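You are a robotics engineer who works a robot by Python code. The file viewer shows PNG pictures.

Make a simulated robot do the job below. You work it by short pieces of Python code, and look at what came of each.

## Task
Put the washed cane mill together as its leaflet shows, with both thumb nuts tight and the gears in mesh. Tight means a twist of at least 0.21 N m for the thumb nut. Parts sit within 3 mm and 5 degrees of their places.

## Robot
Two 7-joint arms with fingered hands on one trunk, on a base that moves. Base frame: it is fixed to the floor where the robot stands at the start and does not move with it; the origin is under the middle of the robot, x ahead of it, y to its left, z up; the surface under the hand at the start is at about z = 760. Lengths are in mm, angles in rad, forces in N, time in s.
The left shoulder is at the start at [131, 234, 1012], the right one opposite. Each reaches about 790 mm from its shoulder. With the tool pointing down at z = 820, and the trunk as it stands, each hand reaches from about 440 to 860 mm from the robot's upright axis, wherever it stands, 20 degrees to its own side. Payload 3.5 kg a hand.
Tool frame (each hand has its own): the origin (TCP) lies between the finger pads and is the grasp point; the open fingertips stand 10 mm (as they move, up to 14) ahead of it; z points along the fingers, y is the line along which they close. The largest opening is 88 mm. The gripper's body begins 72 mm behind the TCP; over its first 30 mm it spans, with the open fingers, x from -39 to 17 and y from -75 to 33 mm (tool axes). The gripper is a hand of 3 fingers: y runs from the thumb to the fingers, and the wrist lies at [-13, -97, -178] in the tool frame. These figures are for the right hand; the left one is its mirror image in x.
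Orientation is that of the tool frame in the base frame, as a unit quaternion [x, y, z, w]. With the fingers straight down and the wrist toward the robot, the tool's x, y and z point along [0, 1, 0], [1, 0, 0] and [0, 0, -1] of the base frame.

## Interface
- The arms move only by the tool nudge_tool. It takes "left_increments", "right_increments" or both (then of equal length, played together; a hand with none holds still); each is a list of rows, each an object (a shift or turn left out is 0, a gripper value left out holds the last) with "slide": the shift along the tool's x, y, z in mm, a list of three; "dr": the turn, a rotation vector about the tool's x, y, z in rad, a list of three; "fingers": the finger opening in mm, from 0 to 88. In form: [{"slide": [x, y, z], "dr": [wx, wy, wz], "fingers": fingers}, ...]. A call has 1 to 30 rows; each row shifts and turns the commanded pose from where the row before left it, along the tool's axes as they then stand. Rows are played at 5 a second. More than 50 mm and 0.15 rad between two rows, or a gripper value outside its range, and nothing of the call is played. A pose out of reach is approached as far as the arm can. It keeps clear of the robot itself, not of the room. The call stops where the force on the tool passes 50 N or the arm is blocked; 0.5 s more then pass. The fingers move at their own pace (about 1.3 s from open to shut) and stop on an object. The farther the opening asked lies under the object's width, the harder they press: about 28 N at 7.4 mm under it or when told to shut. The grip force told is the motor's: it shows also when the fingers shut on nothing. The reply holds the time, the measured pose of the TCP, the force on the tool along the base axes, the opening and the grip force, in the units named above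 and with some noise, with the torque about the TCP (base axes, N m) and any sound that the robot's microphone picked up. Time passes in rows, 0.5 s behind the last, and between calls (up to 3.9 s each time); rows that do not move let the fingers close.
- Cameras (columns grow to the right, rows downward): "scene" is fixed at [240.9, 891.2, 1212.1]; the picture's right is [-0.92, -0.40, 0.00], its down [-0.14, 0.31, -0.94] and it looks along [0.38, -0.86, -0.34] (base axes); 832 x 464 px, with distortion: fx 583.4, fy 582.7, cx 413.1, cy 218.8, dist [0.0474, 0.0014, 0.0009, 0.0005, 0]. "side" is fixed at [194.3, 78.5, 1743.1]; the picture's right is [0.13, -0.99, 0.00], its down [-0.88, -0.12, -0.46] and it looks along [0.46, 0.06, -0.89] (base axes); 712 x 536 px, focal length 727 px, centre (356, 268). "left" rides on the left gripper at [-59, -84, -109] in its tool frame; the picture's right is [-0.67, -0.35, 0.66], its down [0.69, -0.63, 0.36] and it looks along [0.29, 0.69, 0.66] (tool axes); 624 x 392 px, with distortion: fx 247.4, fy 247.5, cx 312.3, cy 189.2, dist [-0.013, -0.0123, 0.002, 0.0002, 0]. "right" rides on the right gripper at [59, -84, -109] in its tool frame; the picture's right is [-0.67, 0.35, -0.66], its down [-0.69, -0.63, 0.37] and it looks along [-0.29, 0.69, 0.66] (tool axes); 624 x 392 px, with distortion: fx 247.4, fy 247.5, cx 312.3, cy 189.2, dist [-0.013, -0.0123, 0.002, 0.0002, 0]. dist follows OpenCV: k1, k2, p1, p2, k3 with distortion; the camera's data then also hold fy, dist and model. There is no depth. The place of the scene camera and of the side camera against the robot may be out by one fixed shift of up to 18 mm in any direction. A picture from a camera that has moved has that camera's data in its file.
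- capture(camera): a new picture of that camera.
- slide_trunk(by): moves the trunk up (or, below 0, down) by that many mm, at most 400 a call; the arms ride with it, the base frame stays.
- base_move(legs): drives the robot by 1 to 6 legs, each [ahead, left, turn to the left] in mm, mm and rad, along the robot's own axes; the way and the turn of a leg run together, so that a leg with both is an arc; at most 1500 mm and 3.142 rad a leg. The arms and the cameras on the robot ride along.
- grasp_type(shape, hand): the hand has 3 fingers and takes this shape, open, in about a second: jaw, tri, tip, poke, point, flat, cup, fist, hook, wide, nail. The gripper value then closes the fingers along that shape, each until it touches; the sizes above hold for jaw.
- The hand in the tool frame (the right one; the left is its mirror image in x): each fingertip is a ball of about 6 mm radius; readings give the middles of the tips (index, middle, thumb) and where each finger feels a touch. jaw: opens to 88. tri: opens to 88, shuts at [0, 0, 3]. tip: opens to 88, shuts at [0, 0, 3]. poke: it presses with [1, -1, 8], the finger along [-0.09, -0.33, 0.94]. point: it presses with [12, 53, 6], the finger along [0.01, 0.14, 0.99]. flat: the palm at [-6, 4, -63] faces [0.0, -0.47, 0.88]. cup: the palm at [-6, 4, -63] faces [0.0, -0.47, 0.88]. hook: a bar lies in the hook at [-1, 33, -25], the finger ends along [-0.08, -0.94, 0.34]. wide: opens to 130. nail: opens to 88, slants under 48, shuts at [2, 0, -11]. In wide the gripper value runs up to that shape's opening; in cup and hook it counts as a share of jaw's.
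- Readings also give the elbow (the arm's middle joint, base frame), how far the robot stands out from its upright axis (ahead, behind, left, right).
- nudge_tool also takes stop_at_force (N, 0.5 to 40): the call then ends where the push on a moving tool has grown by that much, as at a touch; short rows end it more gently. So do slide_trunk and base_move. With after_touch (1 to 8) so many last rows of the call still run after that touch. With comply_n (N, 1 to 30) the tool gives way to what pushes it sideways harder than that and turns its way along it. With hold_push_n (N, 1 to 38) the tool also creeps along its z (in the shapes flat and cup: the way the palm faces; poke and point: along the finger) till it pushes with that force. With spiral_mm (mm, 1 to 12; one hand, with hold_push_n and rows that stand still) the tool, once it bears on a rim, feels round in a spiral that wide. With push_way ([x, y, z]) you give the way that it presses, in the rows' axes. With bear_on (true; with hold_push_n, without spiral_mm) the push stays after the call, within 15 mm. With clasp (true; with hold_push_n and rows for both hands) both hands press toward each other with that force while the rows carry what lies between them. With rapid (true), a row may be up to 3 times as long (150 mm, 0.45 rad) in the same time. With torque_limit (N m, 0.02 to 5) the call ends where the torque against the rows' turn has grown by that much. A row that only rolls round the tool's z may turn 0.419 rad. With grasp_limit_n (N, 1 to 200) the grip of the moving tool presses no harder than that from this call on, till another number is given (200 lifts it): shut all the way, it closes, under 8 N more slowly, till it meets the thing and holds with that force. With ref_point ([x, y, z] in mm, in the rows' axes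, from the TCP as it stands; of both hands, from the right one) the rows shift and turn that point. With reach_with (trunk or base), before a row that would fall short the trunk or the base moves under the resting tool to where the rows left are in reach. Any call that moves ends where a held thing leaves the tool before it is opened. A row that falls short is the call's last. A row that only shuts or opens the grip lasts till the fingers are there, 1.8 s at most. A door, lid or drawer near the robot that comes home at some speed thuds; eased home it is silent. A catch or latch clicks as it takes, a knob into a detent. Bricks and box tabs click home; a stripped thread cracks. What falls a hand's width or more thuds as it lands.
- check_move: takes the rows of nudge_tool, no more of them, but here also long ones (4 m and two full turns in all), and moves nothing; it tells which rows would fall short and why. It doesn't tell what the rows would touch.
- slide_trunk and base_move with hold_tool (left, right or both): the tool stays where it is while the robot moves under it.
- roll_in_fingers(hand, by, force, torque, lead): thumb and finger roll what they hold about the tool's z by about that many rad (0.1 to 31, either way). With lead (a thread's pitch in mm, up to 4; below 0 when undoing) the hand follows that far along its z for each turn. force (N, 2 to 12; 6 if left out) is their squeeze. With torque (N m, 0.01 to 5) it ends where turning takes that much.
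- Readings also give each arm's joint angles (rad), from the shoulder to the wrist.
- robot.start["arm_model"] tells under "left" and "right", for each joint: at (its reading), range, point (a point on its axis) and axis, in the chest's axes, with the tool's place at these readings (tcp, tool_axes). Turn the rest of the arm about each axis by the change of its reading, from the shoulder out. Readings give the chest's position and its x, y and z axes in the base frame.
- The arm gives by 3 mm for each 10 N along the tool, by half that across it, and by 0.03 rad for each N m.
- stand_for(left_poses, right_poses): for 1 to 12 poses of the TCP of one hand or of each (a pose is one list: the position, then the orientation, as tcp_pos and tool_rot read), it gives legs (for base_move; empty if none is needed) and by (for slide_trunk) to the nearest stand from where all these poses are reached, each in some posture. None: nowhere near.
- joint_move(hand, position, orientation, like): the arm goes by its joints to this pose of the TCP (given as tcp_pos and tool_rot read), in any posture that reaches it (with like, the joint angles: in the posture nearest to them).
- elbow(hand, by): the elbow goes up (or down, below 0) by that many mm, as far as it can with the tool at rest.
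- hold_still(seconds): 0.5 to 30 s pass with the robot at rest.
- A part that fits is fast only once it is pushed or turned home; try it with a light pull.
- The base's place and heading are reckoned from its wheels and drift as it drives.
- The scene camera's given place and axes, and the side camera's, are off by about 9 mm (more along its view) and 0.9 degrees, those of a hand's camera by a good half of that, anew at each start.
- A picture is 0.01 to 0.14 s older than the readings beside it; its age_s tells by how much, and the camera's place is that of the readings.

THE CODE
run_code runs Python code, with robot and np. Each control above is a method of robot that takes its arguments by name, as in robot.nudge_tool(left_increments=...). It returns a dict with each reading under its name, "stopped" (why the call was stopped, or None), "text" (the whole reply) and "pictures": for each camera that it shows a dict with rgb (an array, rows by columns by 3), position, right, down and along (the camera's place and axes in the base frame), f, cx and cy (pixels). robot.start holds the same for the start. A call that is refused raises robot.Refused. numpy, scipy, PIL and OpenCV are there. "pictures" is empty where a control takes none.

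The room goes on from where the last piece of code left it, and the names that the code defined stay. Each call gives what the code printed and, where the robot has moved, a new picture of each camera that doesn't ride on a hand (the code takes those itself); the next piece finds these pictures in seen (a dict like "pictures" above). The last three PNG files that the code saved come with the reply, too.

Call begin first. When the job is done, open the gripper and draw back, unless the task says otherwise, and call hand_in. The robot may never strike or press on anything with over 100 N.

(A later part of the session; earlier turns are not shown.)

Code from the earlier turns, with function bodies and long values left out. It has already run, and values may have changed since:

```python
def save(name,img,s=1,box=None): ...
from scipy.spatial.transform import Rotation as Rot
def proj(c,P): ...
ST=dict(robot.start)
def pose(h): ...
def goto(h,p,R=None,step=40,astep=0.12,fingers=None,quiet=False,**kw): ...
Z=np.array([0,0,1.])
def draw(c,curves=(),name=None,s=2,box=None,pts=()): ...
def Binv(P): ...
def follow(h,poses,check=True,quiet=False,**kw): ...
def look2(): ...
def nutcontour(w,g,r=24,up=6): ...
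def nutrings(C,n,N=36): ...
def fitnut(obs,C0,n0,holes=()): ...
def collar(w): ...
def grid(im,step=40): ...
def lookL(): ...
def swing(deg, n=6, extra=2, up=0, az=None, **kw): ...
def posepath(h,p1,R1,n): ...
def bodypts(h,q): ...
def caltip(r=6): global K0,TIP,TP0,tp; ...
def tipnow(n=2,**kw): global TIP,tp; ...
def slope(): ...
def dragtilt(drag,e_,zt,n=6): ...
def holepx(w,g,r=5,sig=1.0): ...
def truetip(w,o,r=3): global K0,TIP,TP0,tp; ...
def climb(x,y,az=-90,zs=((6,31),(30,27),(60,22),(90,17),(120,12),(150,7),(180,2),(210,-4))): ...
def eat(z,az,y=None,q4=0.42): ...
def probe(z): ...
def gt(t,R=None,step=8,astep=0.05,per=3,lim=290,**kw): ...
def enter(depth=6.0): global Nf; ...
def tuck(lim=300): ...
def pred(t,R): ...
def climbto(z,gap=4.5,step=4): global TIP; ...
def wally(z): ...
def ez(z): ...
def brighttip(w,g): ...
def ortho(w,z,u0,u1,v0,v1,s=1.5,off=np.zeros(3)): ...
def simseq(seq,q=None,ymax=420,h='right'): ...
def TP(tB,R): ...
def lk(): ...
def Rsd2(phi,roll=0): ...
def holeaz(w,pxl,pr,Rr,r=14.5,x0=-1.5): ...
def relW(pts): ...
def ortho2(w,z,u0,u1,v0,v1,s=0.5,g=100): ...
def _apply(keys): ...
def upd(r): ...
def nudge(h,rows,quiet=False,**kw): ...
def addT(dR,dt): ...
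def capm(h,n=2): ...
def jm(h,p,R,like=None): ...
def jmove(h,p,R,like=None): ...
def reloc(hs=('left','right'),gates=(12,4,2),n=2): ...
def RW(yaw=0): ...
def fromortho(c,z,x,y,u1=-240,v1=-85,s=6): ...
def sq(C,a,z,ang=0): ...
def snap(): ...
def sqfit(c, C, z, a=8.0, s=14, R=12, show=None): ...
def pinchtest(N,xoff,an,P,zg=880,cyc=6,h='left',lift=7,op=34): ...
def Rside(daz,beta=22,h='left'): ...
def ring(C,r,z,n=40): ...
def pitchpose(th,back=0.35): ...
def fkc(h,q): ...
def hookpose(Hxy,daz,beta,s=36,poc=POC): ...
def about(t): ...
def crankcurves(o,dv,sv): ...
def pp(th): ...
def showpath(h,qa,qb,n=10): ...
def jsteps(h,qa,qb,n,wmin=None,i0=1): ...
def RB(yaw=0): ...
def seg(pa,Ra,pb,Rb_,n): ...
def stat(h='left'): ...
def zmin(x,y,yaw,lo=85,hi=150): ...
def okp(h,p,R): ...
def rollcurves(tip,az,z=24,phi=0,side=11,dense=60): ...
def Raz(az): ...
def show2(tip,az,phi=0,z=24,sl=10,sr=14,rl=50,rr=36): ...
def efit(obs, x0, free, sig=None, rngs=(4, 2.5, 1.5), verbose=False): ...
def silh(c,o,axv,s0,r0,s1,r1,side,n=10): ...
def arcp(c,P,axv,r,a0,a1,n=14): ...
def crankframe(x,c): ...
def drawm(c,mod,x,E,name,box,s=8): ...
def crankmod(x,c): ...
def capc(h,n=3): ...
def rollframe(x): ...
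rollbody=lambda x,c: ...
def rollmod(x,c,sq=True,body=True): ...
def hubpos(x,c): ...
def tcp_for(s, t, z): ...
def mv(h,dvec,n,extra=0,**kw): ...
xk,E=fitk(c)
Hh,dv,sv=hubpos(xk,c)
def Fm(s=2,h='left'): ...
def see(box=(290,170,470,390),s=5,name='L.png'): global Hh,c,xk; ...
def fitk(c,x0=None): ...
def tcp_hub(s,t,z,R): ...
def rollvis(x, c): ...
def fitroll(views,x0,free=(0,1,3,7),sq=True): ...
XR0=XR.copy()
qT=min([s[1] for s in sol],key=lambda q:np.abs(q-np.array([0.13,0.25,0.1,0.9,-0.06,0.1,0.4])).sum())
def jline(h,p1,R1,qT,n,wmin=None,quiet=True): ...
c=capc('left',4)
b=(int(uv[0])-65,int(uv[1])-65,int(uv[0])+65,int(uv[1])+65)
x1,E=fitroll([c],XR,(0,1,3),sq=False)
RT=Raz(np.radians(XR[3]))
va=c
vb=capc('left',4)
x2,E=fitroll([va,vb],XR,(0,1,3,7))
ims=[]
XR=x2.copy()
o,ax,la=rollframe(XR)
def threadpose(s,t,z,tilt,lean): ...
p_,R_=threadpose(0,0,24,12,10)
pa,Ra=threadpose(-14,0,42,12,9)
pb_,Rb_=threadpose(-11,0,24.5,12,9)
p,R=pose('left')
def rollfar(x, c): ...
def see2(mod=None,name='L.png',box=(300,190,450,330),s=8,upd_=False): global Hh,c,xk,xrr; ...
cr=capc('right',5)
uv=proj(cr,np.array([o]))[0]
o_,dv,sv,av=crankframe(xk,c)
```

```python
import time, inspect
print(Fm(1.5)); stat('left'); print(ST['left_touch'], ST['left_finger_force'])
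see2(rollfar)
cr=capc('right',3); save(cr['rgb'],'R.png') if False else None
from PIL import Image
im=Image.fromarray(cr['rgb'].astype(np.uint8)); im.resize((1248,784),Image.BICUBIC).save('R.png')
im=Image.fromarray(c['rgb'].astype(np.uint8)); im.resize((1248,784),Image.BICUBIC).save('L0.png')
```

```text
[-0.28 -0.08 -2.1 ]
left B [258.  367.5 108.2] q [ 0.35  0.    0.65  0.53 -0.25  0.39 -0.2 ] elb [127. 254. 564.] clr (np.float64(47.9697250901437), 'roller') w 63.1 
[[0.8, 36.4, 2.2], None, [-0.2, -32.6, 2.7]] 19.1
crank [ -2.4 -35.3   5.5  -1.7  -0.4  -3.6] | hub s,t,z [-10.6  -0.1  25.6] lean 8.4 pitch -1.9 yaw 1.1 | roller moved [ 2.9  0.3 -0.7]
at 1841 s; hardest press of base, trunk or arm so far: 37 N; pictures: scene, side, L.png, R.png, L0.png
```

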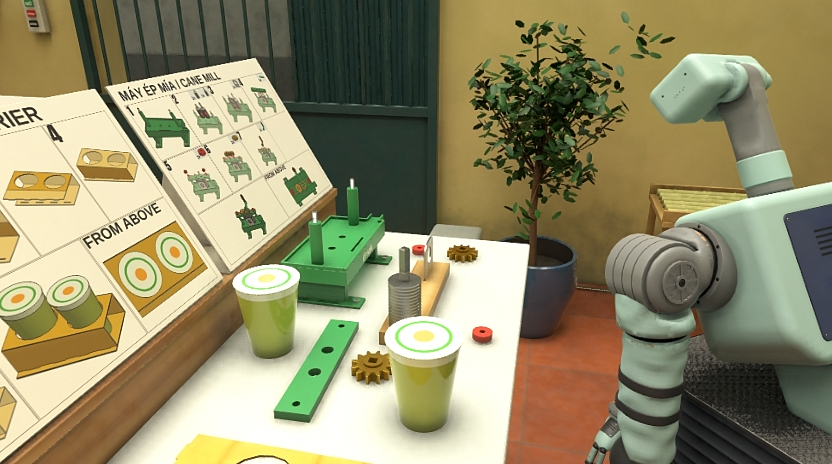

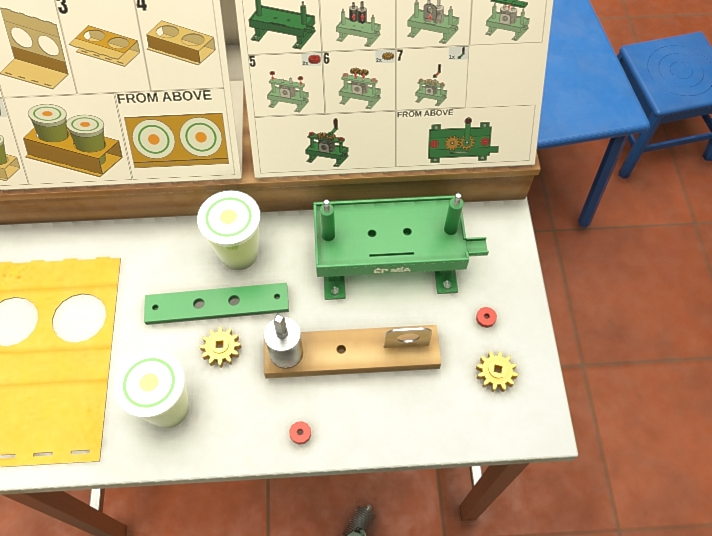

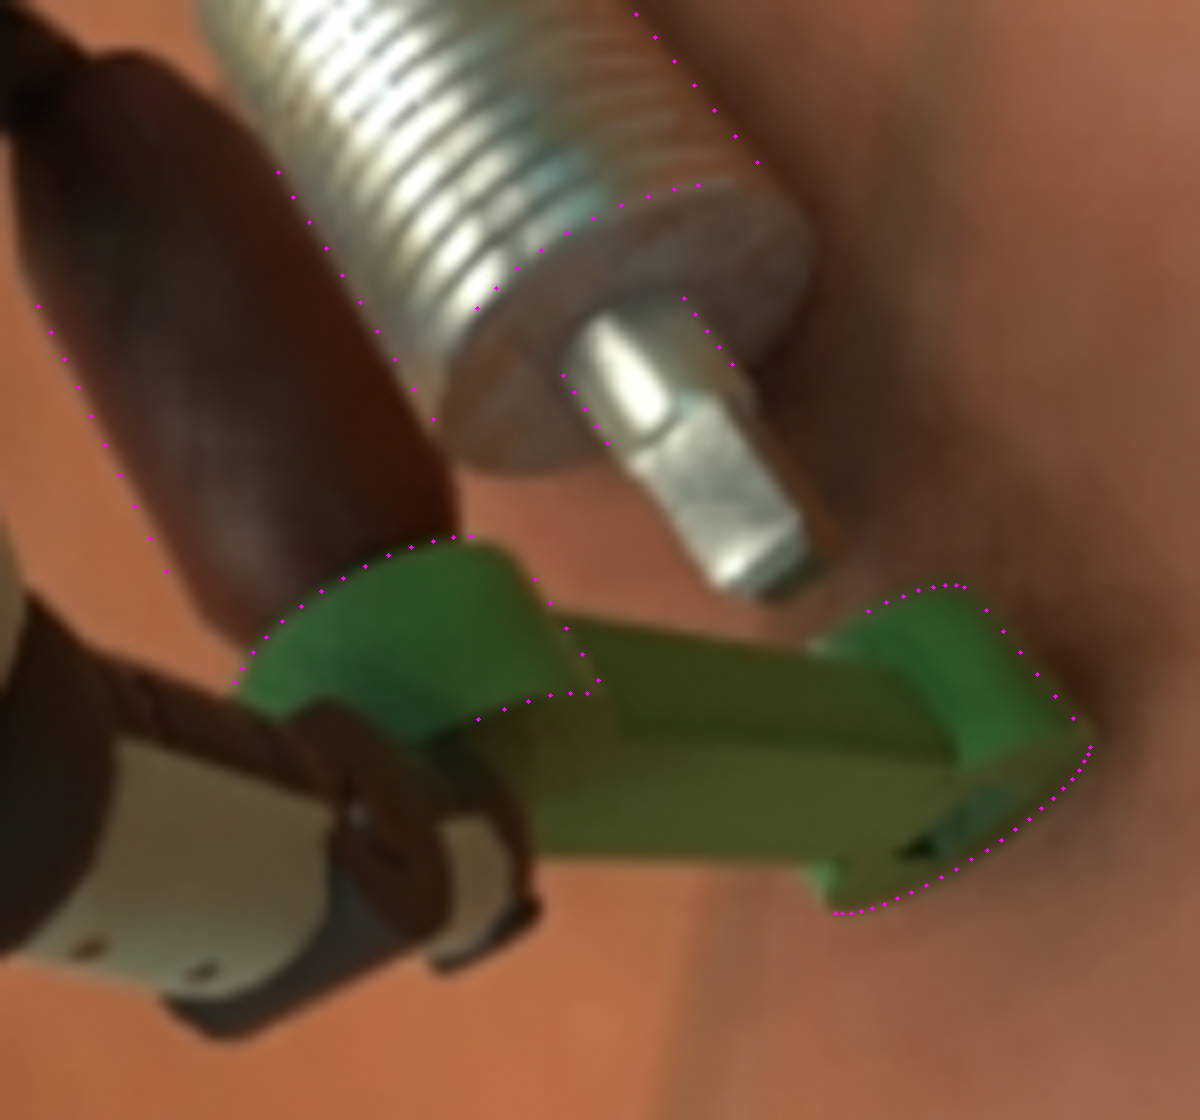

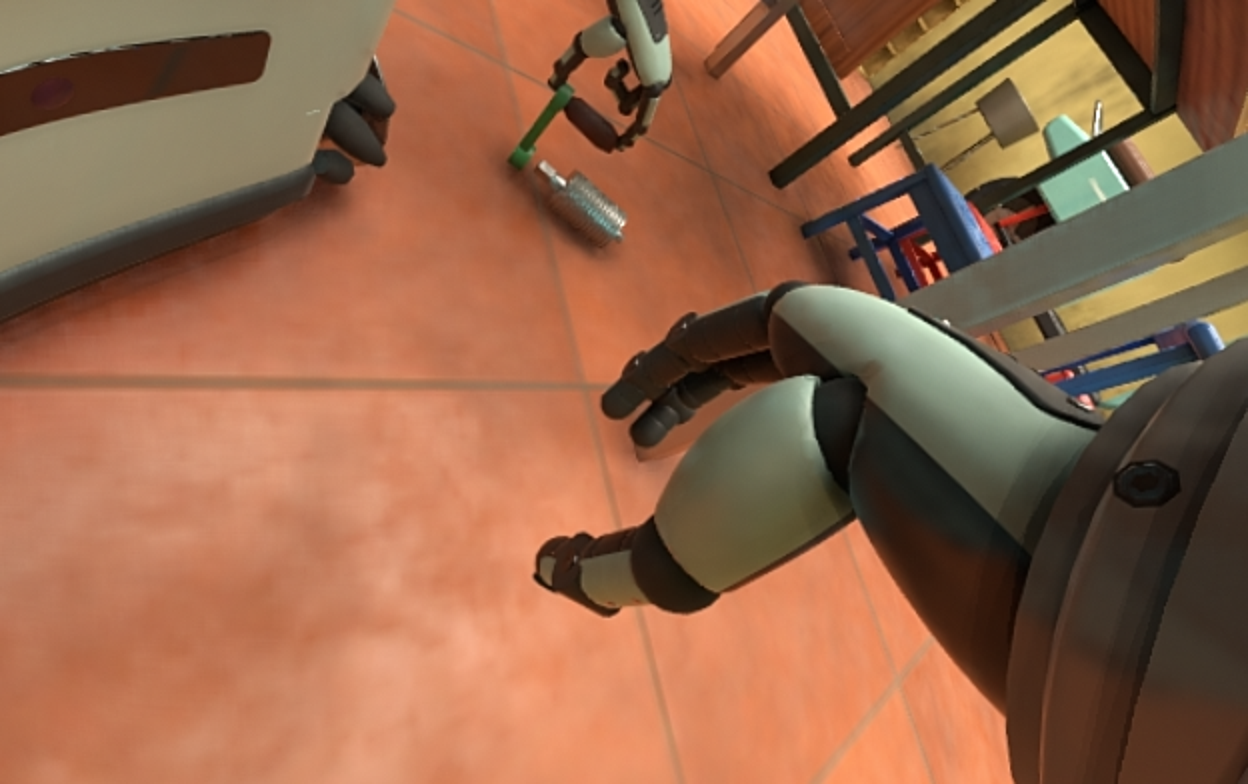

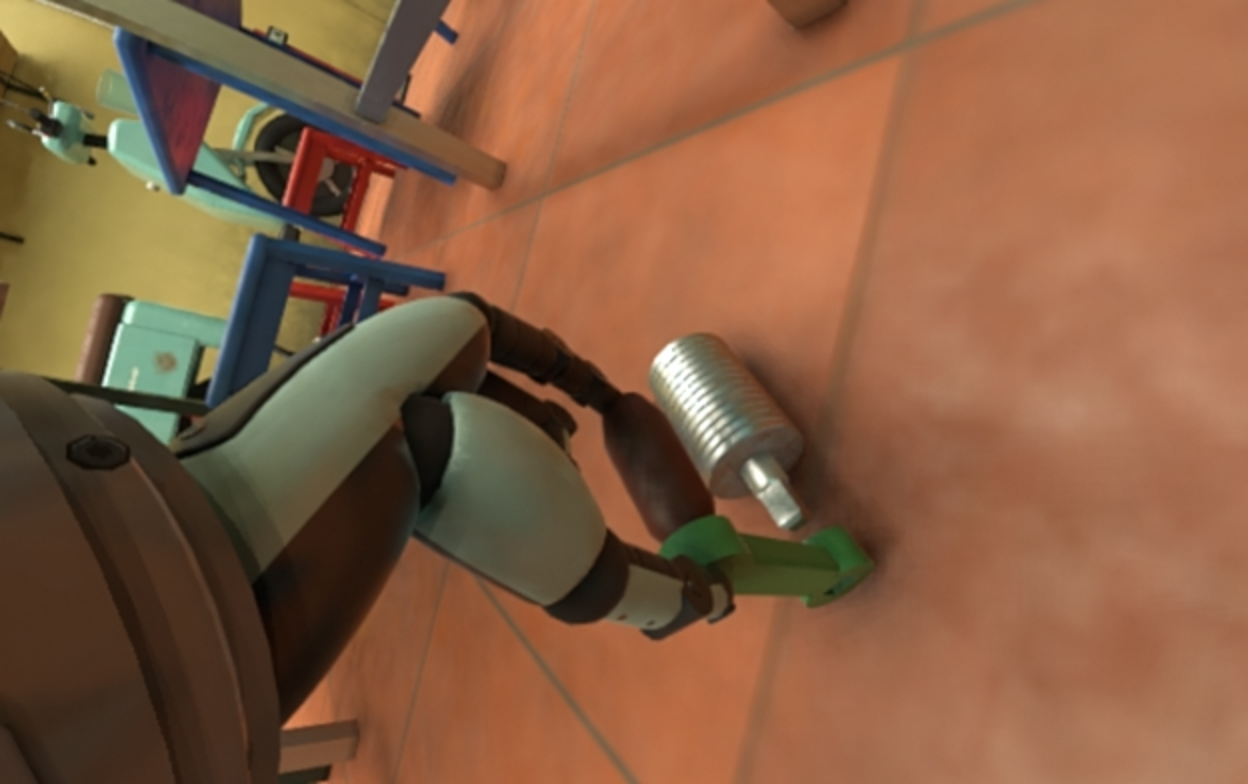

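```python
def zoomR(box=(245,60,325,130),s=14,n=6,name='R.png'):
    global cr
    cr=capc('right',n)
    im=Image.fromarray(np.clip(cr['rgb'],0,255).astype(np.uint8)).crop(box); im.resize((im.width*s,im.height*s),Image.BICUBIC).save(name)
F0=Fm(1.5); print(F0)
mv('left',6*ax-0.8*Z,4,1); print(ST['stopped']); print(Fm(1.5)); stat('left')
see2(rollfar); zoomR()
```

```text
[ 0.09 -0.2  -1.87]
None
[-0.06  0.02 -1.91]
left B [264.  370.5 106.9] q [ 0.37  0.02  0.66  0.5  -0.24  0.4  -0.21] elb [136. 258. 566.] clr (np.float64(46.36726432334207), 'roller') w 63.1 
crank [ -2.3 -35.3   5.5  -1.6  -0.3  -4. ] | hub s,t,z [-4.2  0.5 22.4] lean 8.0 pitch -1.8 yaw 0.8 | roller moved [ 0.1  1.2 -0.4]
at 1845 s; hardest press of base, trunk or arm so far: 37 N; pictures: scene, side, L.png, R.png
```

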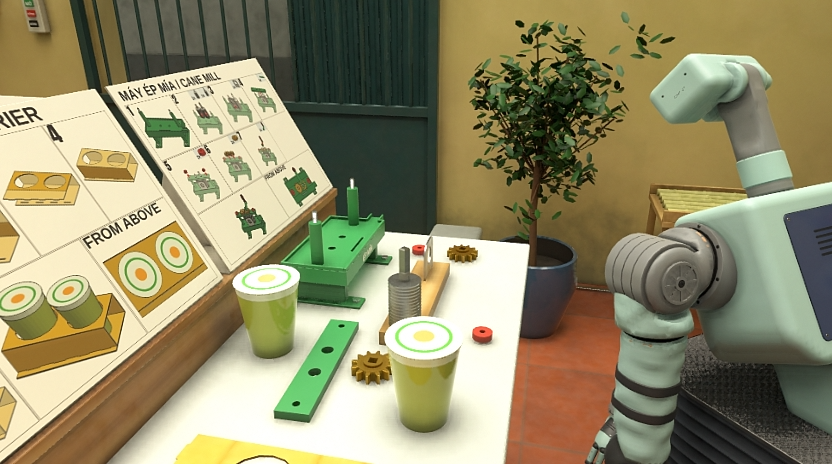

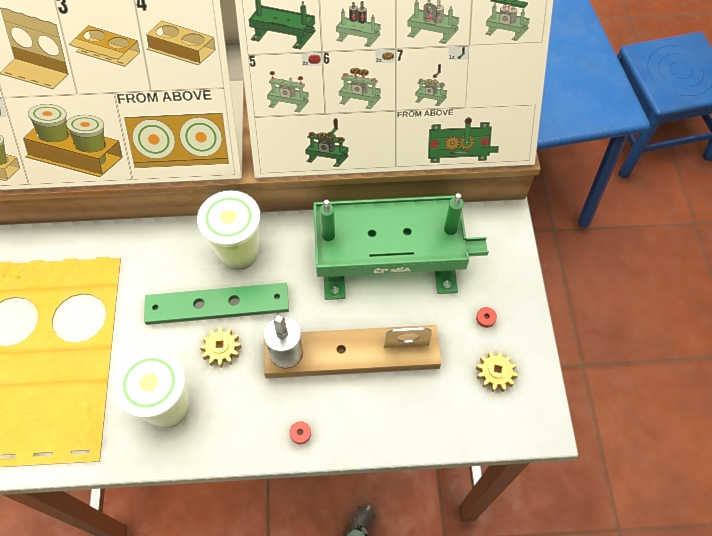

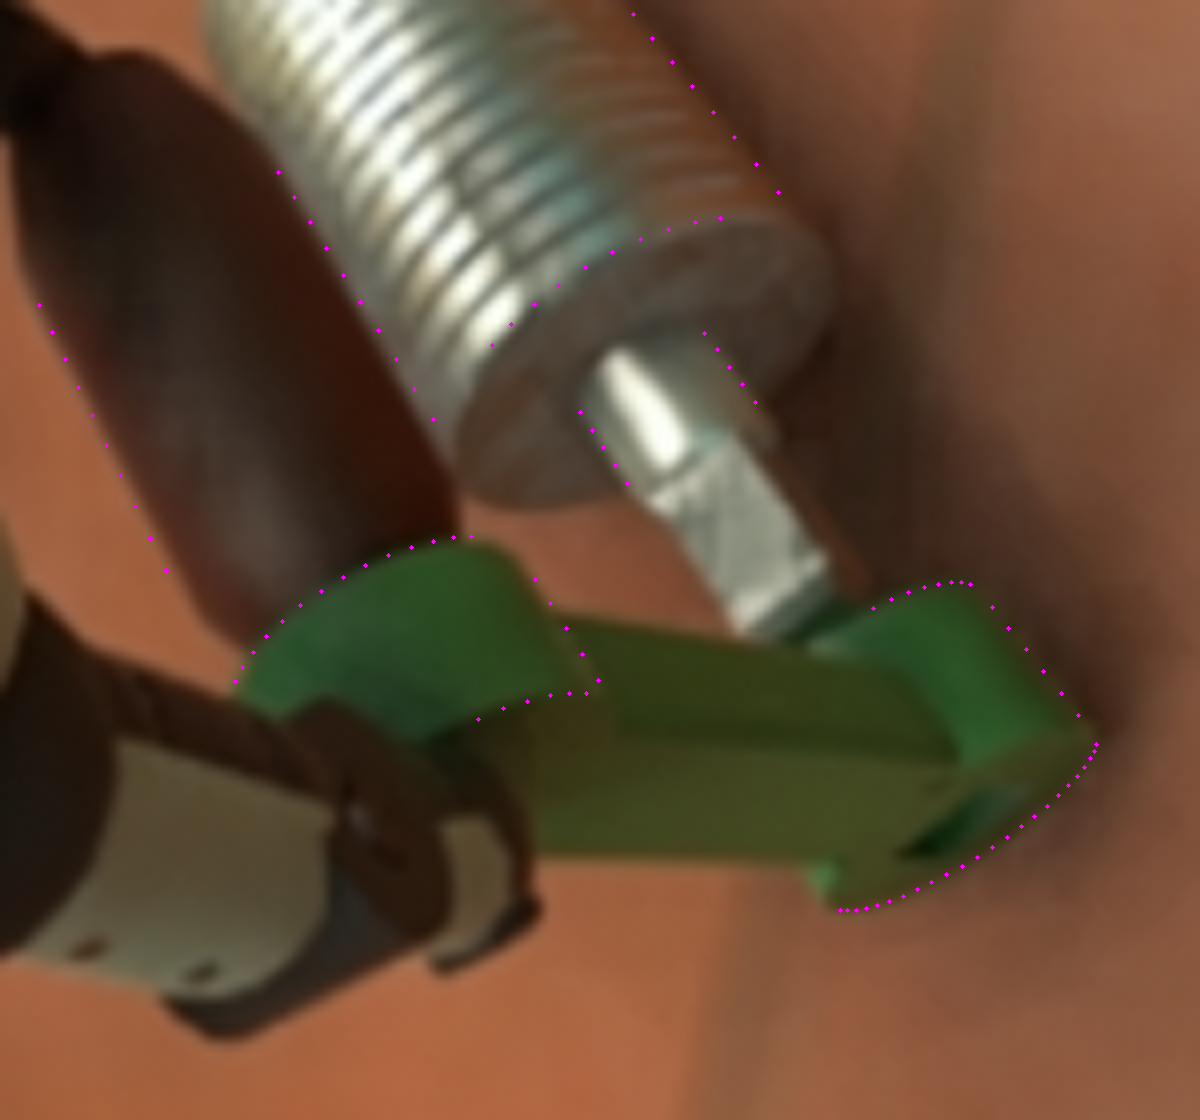

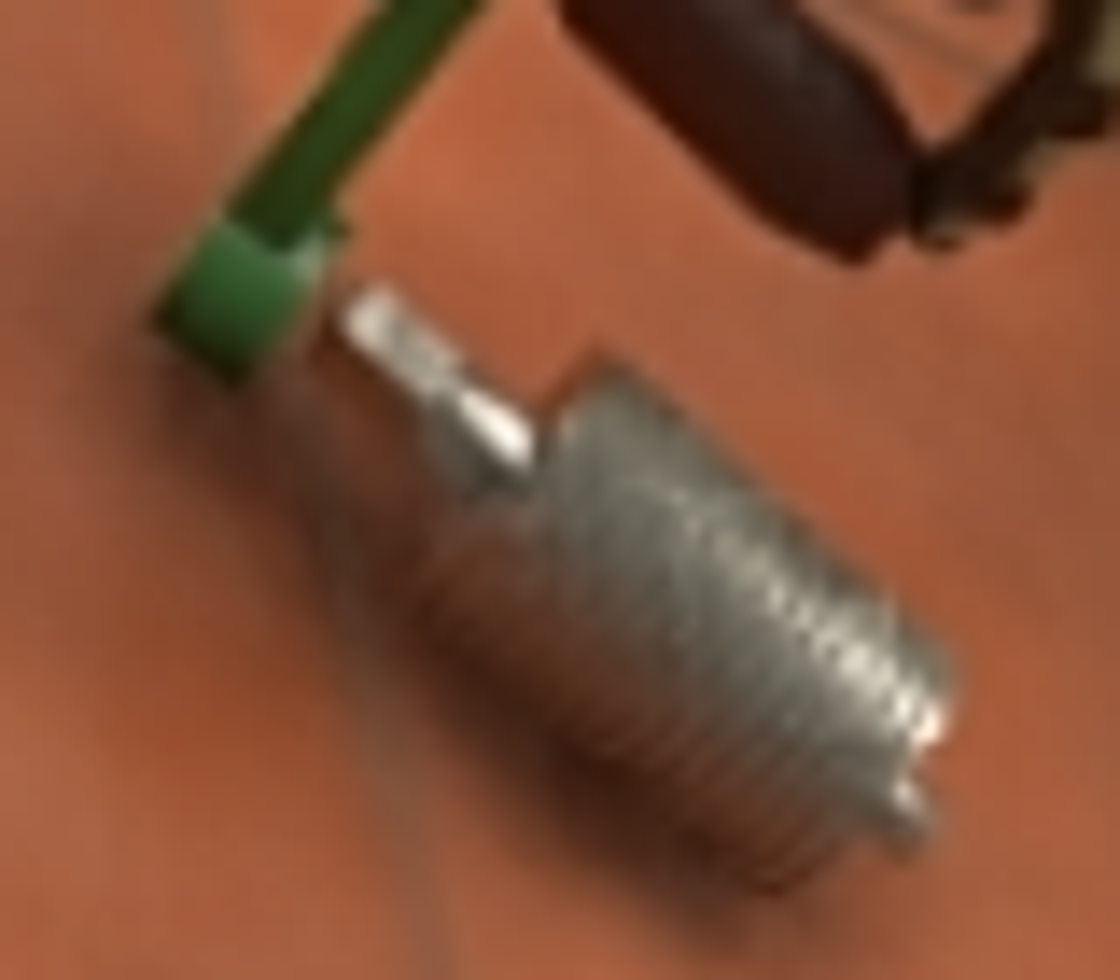

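```python
p00=pose('left')[0].copy()
def rel():
    d=pose('left')[0]-p00; return np.round([d@ax,d@la,d[2]],1)
mv('left',3*ax+0.5*Z,3,1); print(rel(),Fm(1.5))
for i in range(3):
    mv('left',2*ax,2,1); F=Fm(1.5); print(rel(),F)
    if ST['stopped'] or F[0]<-1.5 or abs(F[2]+1.9)>1.5: break
see2(rollfar); zoomR()
```

```text
[ 2.8 -0.1  1.5] [-0.15  0.09 -1.97]
[4.6 0.3 1.4] [-0.58  0.2  -1.77]
[5.2 0.1 0.7] [-1.95  0.11 -2.45]
crank [ -2.8 -35.6   5.5  -0.9  -0.6  -3.8] | hub s,t,z [-0.3  0.1 23.3] lean 8.2 pitch -0.9 yaw 1.1 | roller moved [ 0.3  0.6 -0.3]
at 1852 s; hardest press of base, trunk or arm so far: 37 N; pictures: scene, side, L.png, R.png
```

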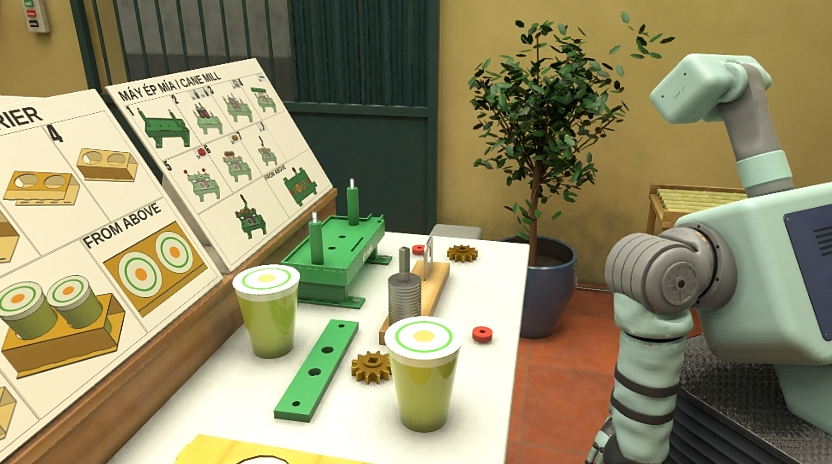

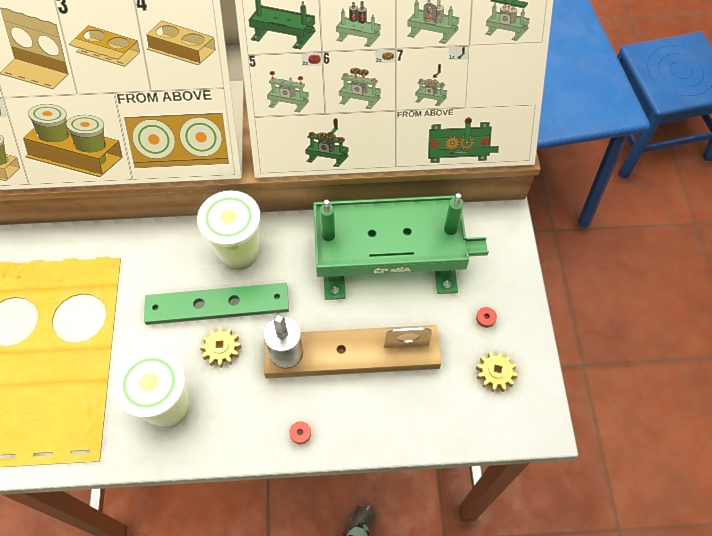

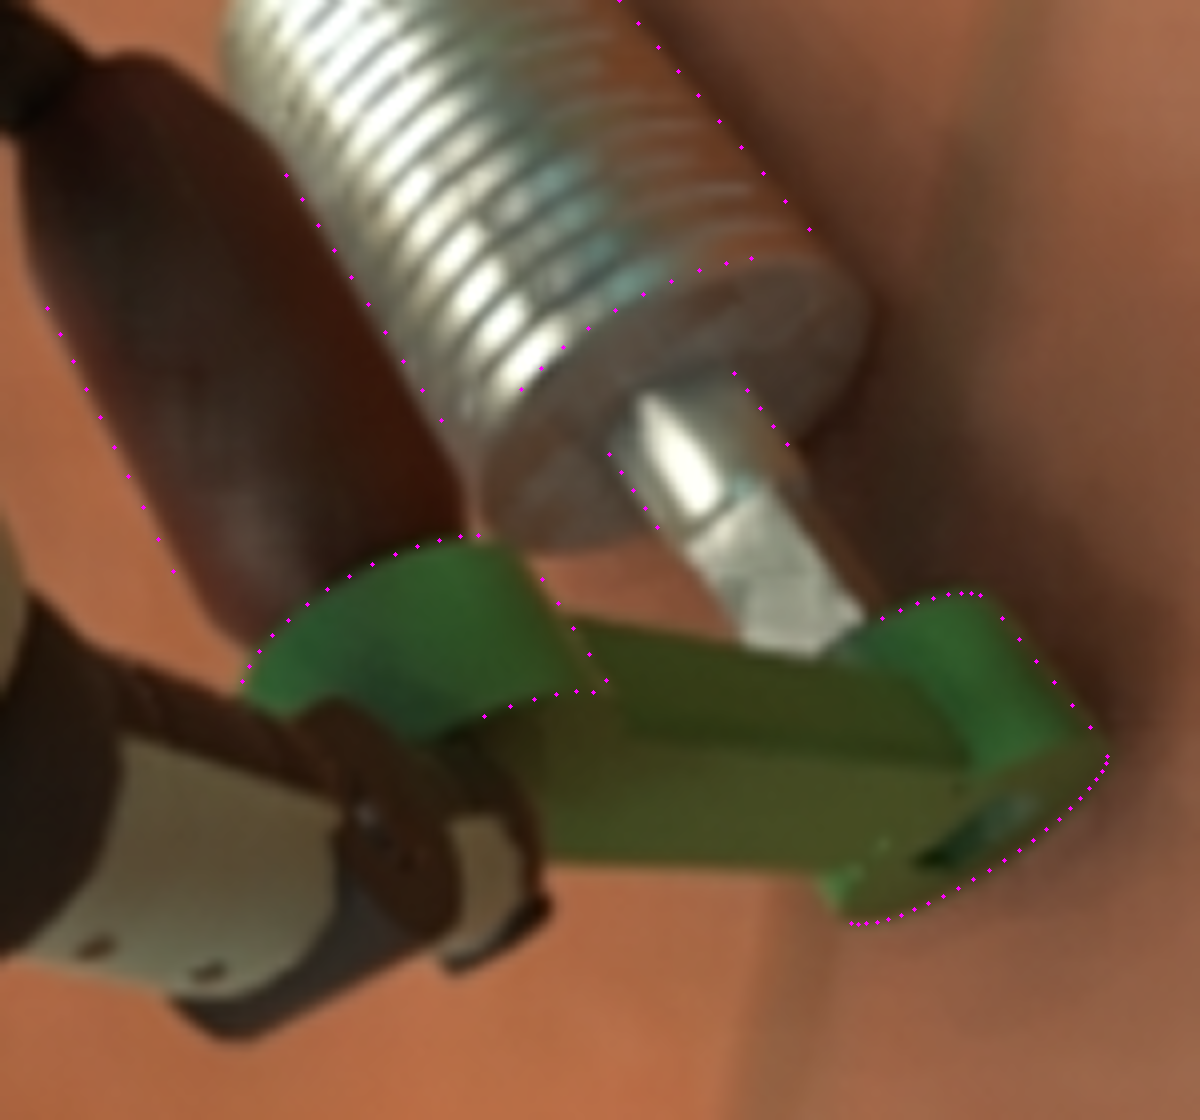

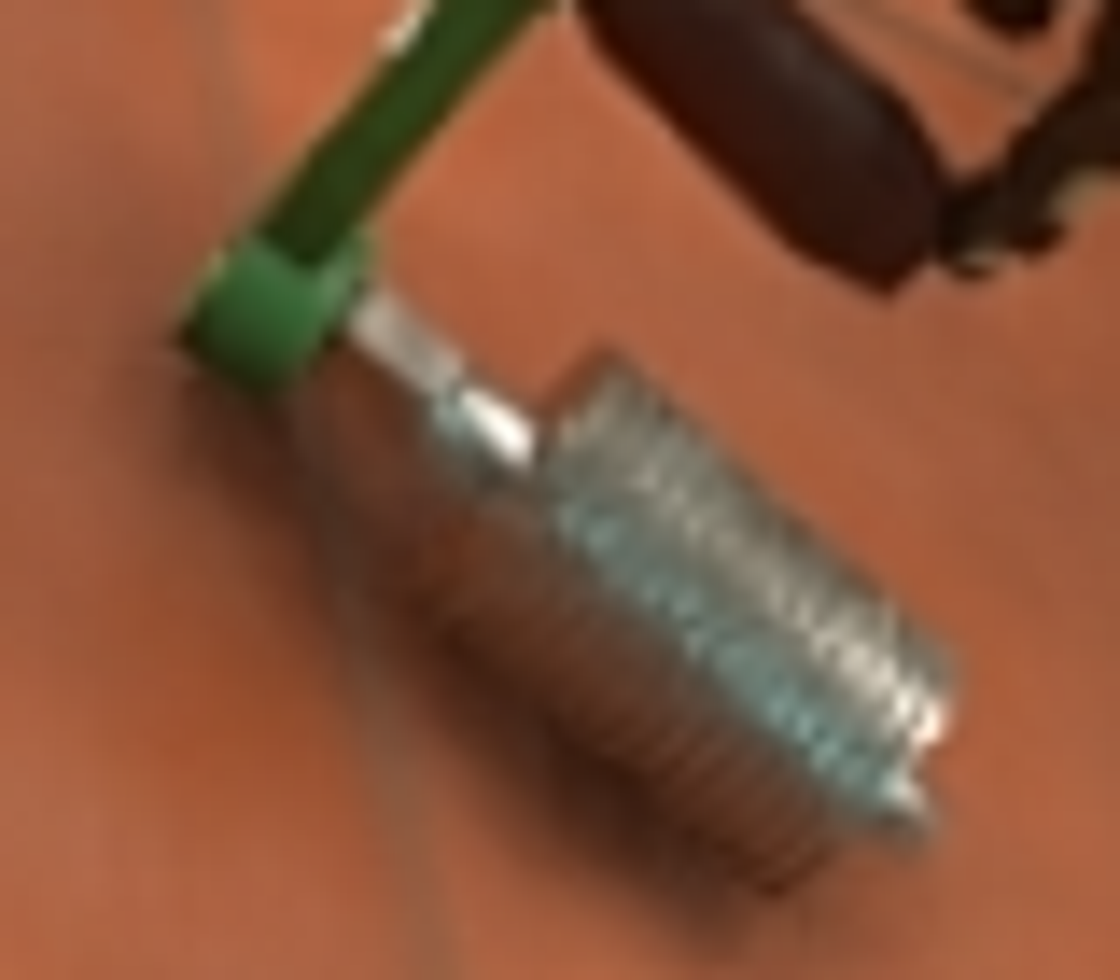

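```python
for dz in (-1,-1):
    mv('left',dz*Z,2,1); F=Fm(1.5); print(dz,rel(),F)
    if ST['stopped'] or F[0]>-0.7: break
see2(rollfar); zoomR()
```

```text
-1 [ 4.9 -0.3  0.6] [-1.93 -0.04 -1.26]
-1 [ 6.4 -0.2 -0.4] [-2.51 -0.04 -1.01]
crank [ -2.2 -35.8   5.5  -0.5  -0.1  -4.6] | hub s,t,z [ 0.1  0.4 21.1] lean 7.2 pitch -0.4 yaw 0.6 | roller moved [ 0.6  0.2 -0.3]
at 1856 s; hardest press of base, trunk or arm so far: 37 N; pictures: scene, side, L.png, R.png
```

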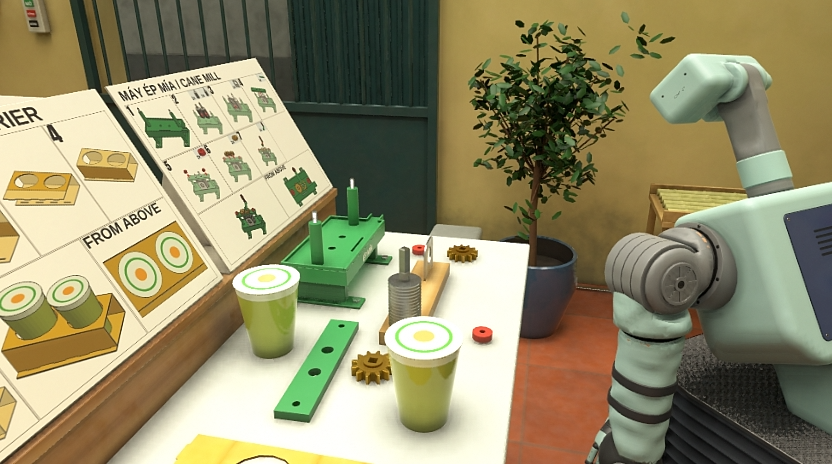

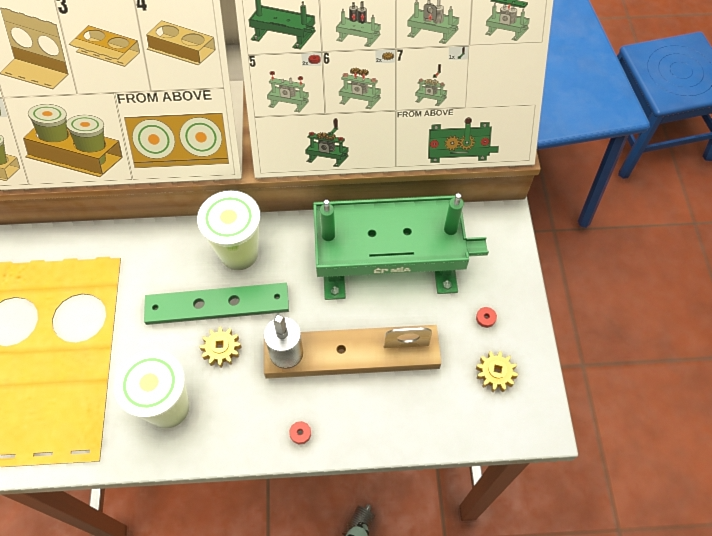

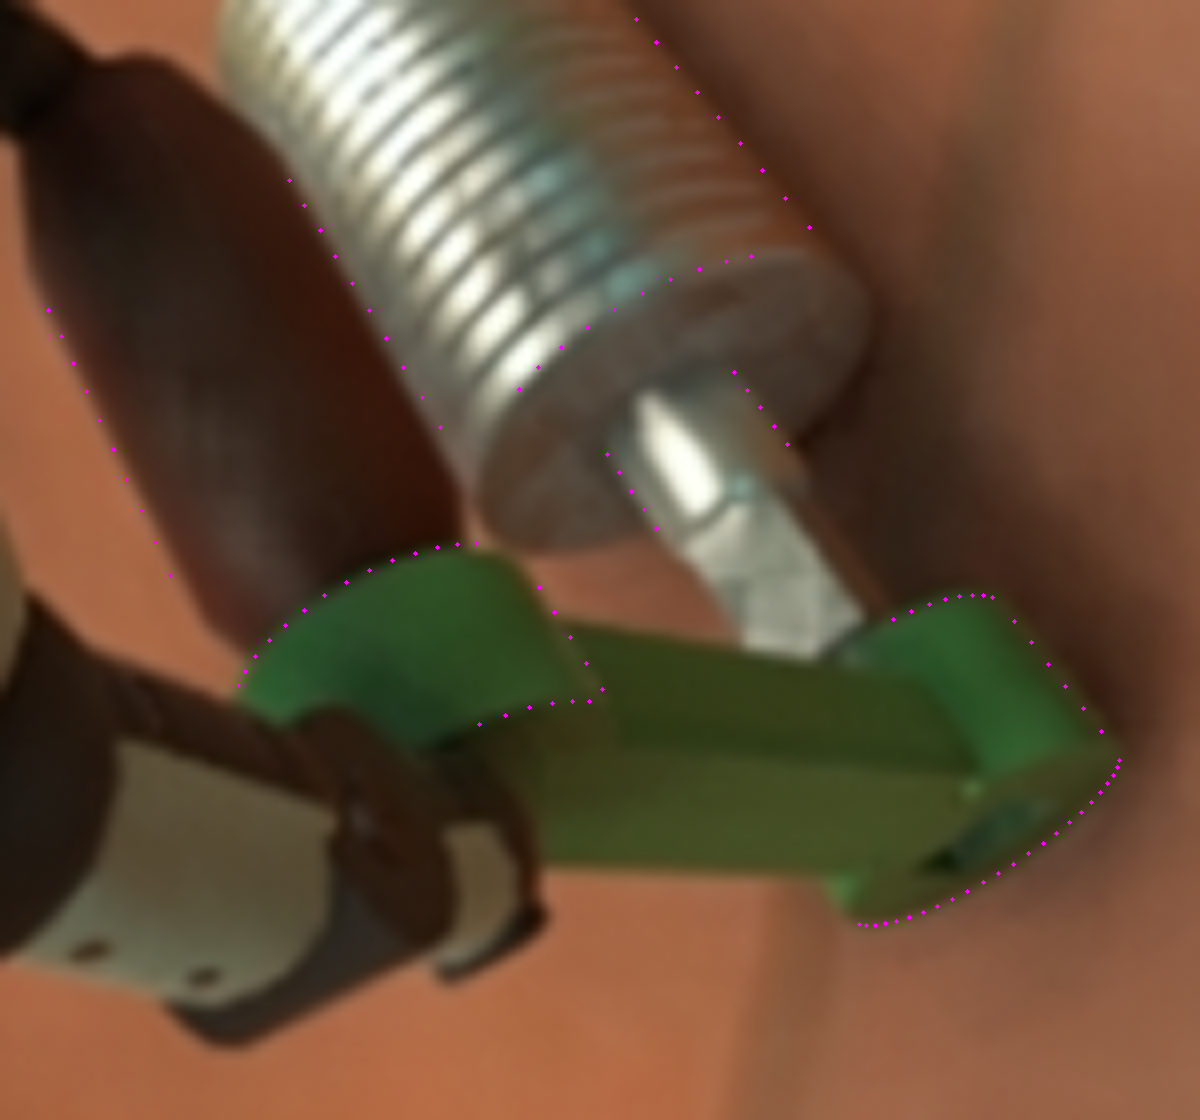

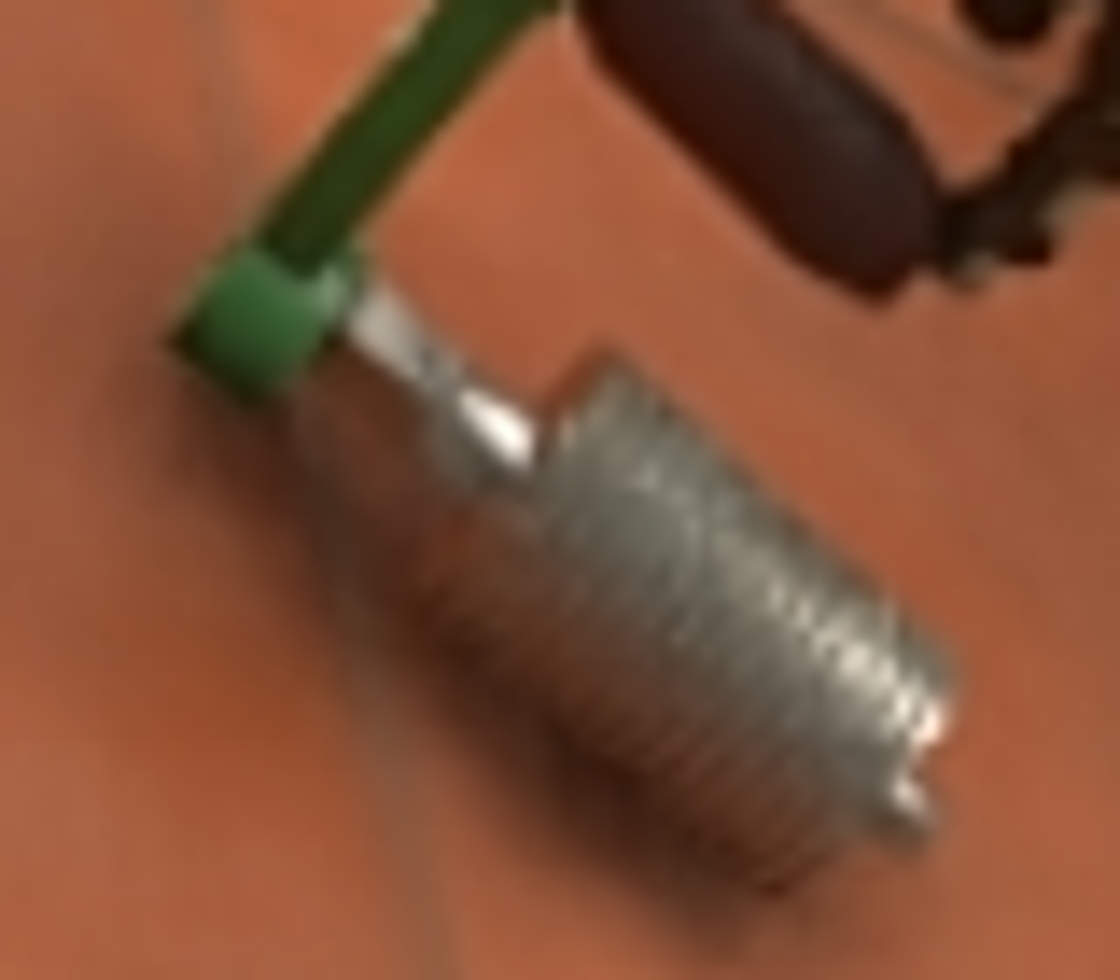

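```python
for dz in (1,1,1,1,1,1):
    mv('left',dz*Z,1,1); F=Fm(1.0); print(dz,rel(),F)
    if ST['stopped'] or F[0]>-0.7 or abs(F[2]+1.9)>2: break
see2(rollfar); zoomR()
```

```text
1 [ 6.4 -0.2 -0.4] [-2.14 -0.19 -1.18]
1 [ 7.4 -0.3  0.6] [-2.45  0.04 -2.58]
1 [6.1 0.4 2.9] [-2.22  0.02 -2.43]
1 [ 5.1 -1.6  2.8] [-1.93 -0.23 -2.42]
1 [ 6.2 -1.2  4.5] [-1.09 -0.37 -0.5 ]
1 [ 6.3 -0.2  4.6] [-0.66 -0.13 -1.45]
crank [ -2.8 -35.6   5.5  -1.3  -0.5  -4.6] | hub s,t,z [ 1.9 -0.9 27.1] lean 7.4 pitch -1.4 yaw 0.8 | roller moved [ 1.4  0.9 -0.2]
at 1865 s; hardest press of base, trunk or arm so far: 37 N; pictures: scene, side, L.png, R.png
```

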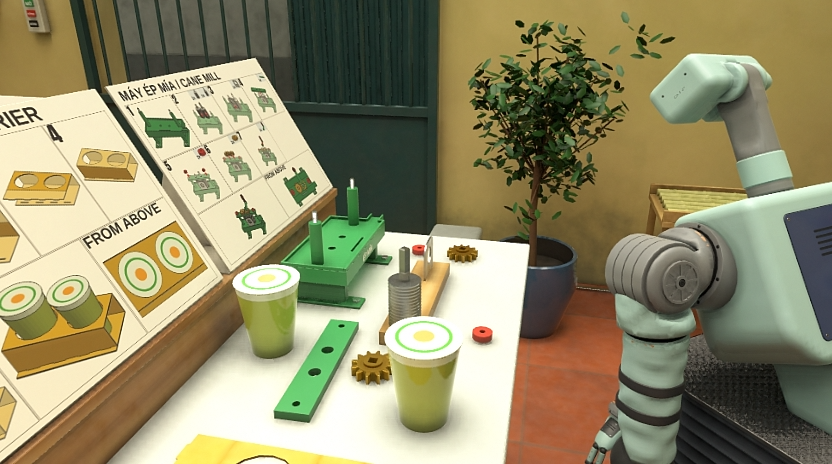

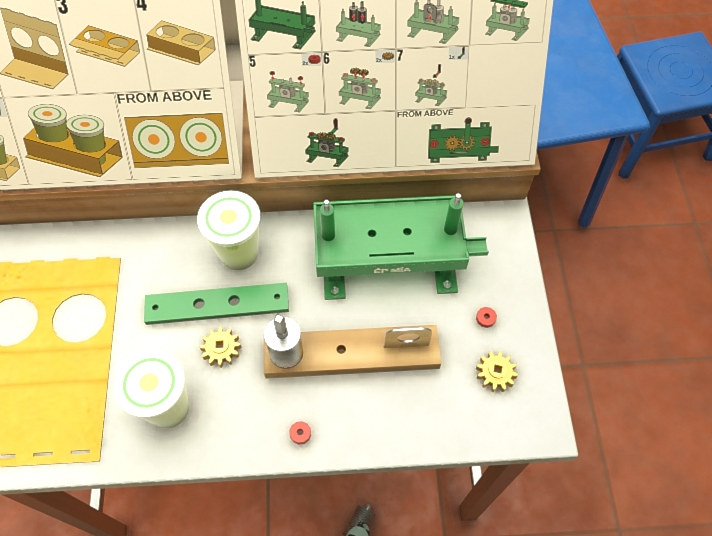

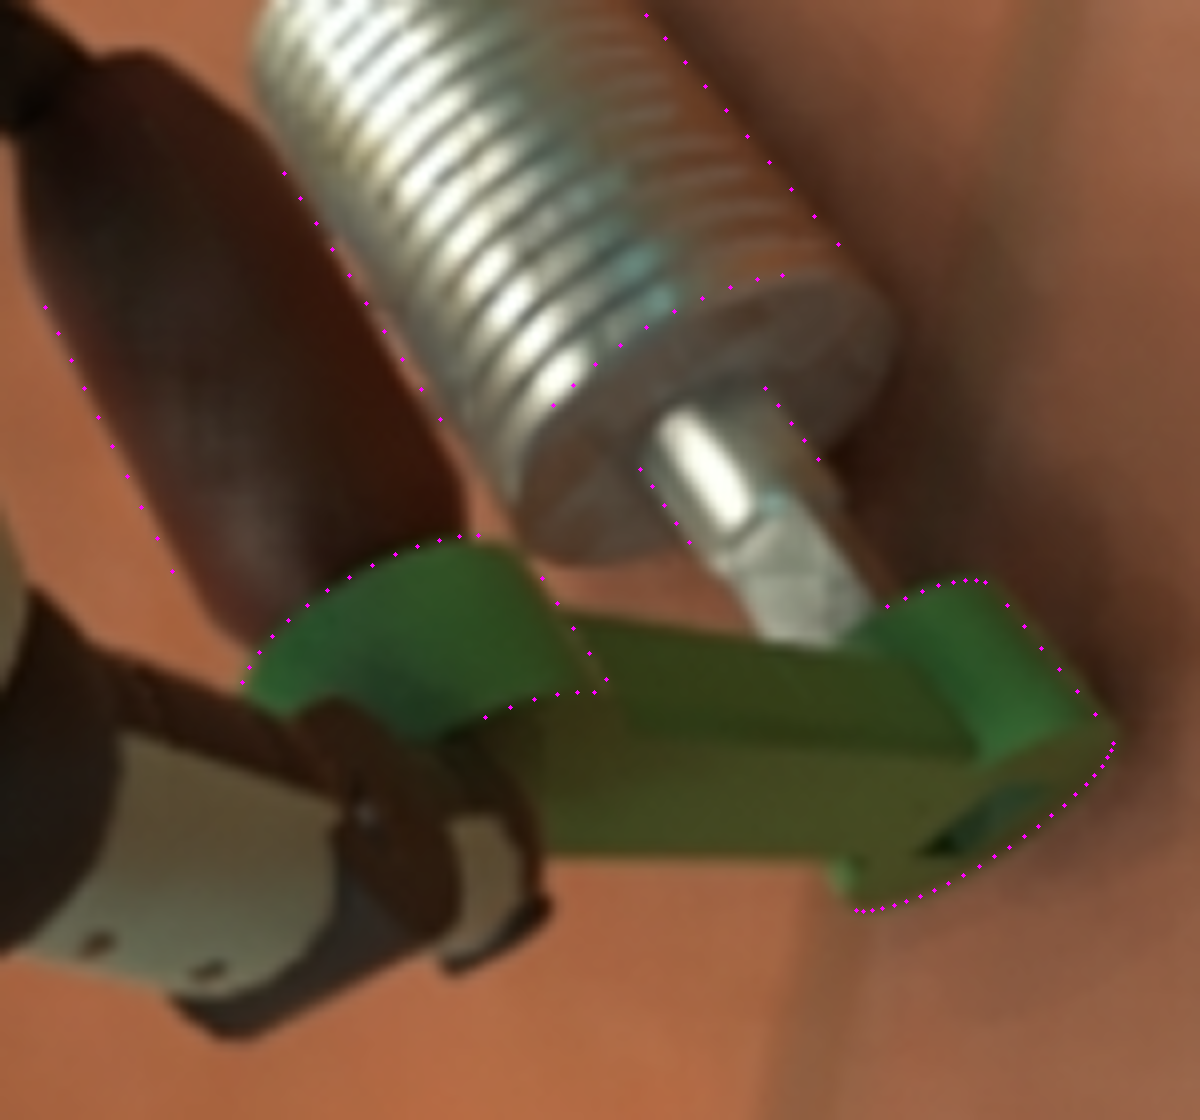

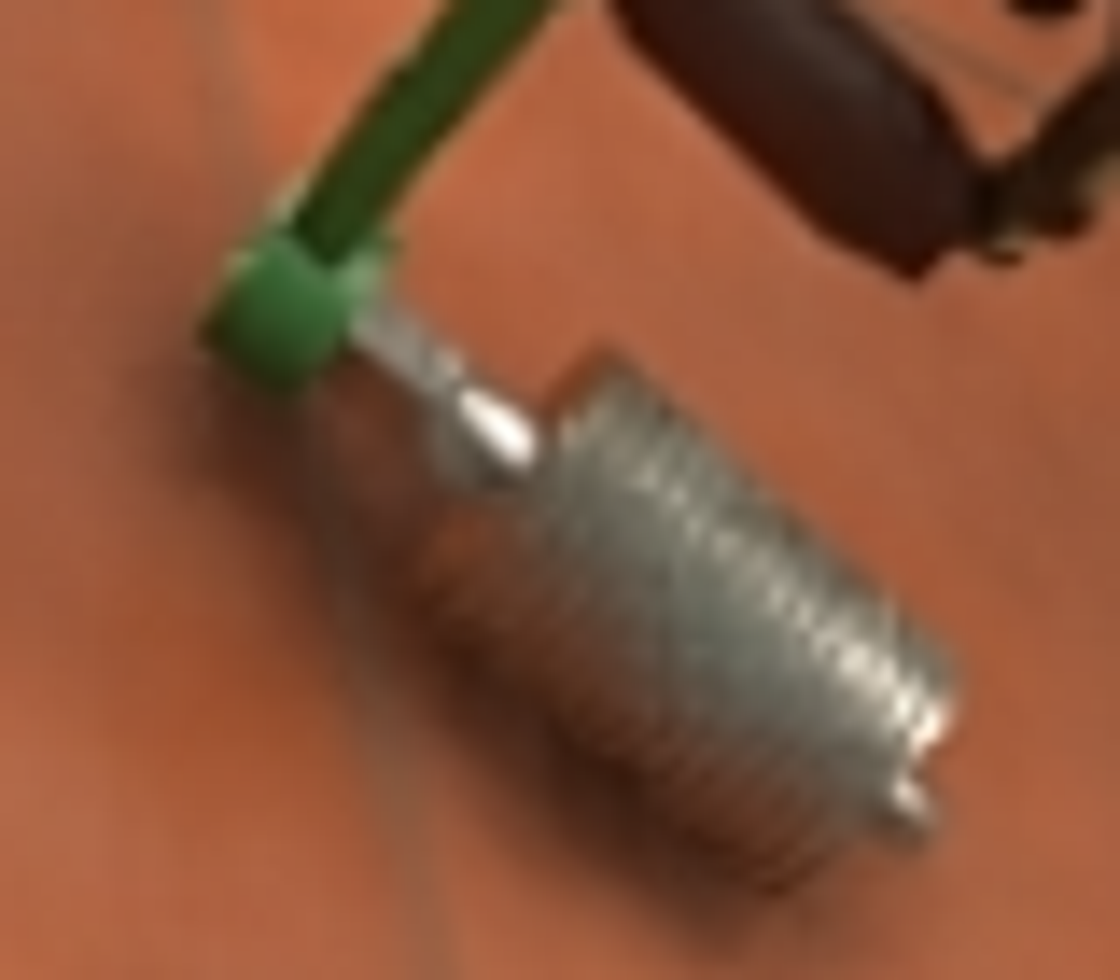

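```python
F=np.array([-0.66,-0.13,-1.45])
for i in range(6):
    dz=np.clip(0.6*(F[2]+1.9),-0.7,0.7); dt=np.clip(0.8*F[1],-0.6,0.6)
    ds=2.0 if F[0]>-1.2 else (0.7 if F[0]>-2.0 else 0)
    mv('left',ds*ax+dz*Z+dt*la,2,1); F=Fm(1.0); print(np.round([ds,dt,dz],1),rel(),F)
    if ST['stopped'] or F[0]<-2.6 or abs(F[2]+1.9)>3: break
see2(rollfar); zoomR()
```

```text
[ 2.  -0.1  0.3] [ 8.7 -0.   5.4] [-1.27 -0.19 -1.14]
[ 0.7 -0.2  0.5] [10.5 -1.3  6.3] [-0.07 -0.48 -1.04]
[ 2.  -0.4  0.5] [11.7 -1.3  5.3] [-1.11  0.03 -5.  ]
crank [ -2.4 -36.    5.5   0.3  -0.6  -9.6] | hub s,t,z [ 3.4 -8.1 27.2] lean 2.3 pitch 0.1 yaw 1.2 | roller moved [ 0.5  1.3 -0.2]
at 1871 s; hardest press of base, trunk or arm so far: 37 N; pictures: scene, side, L.png, R.png
```

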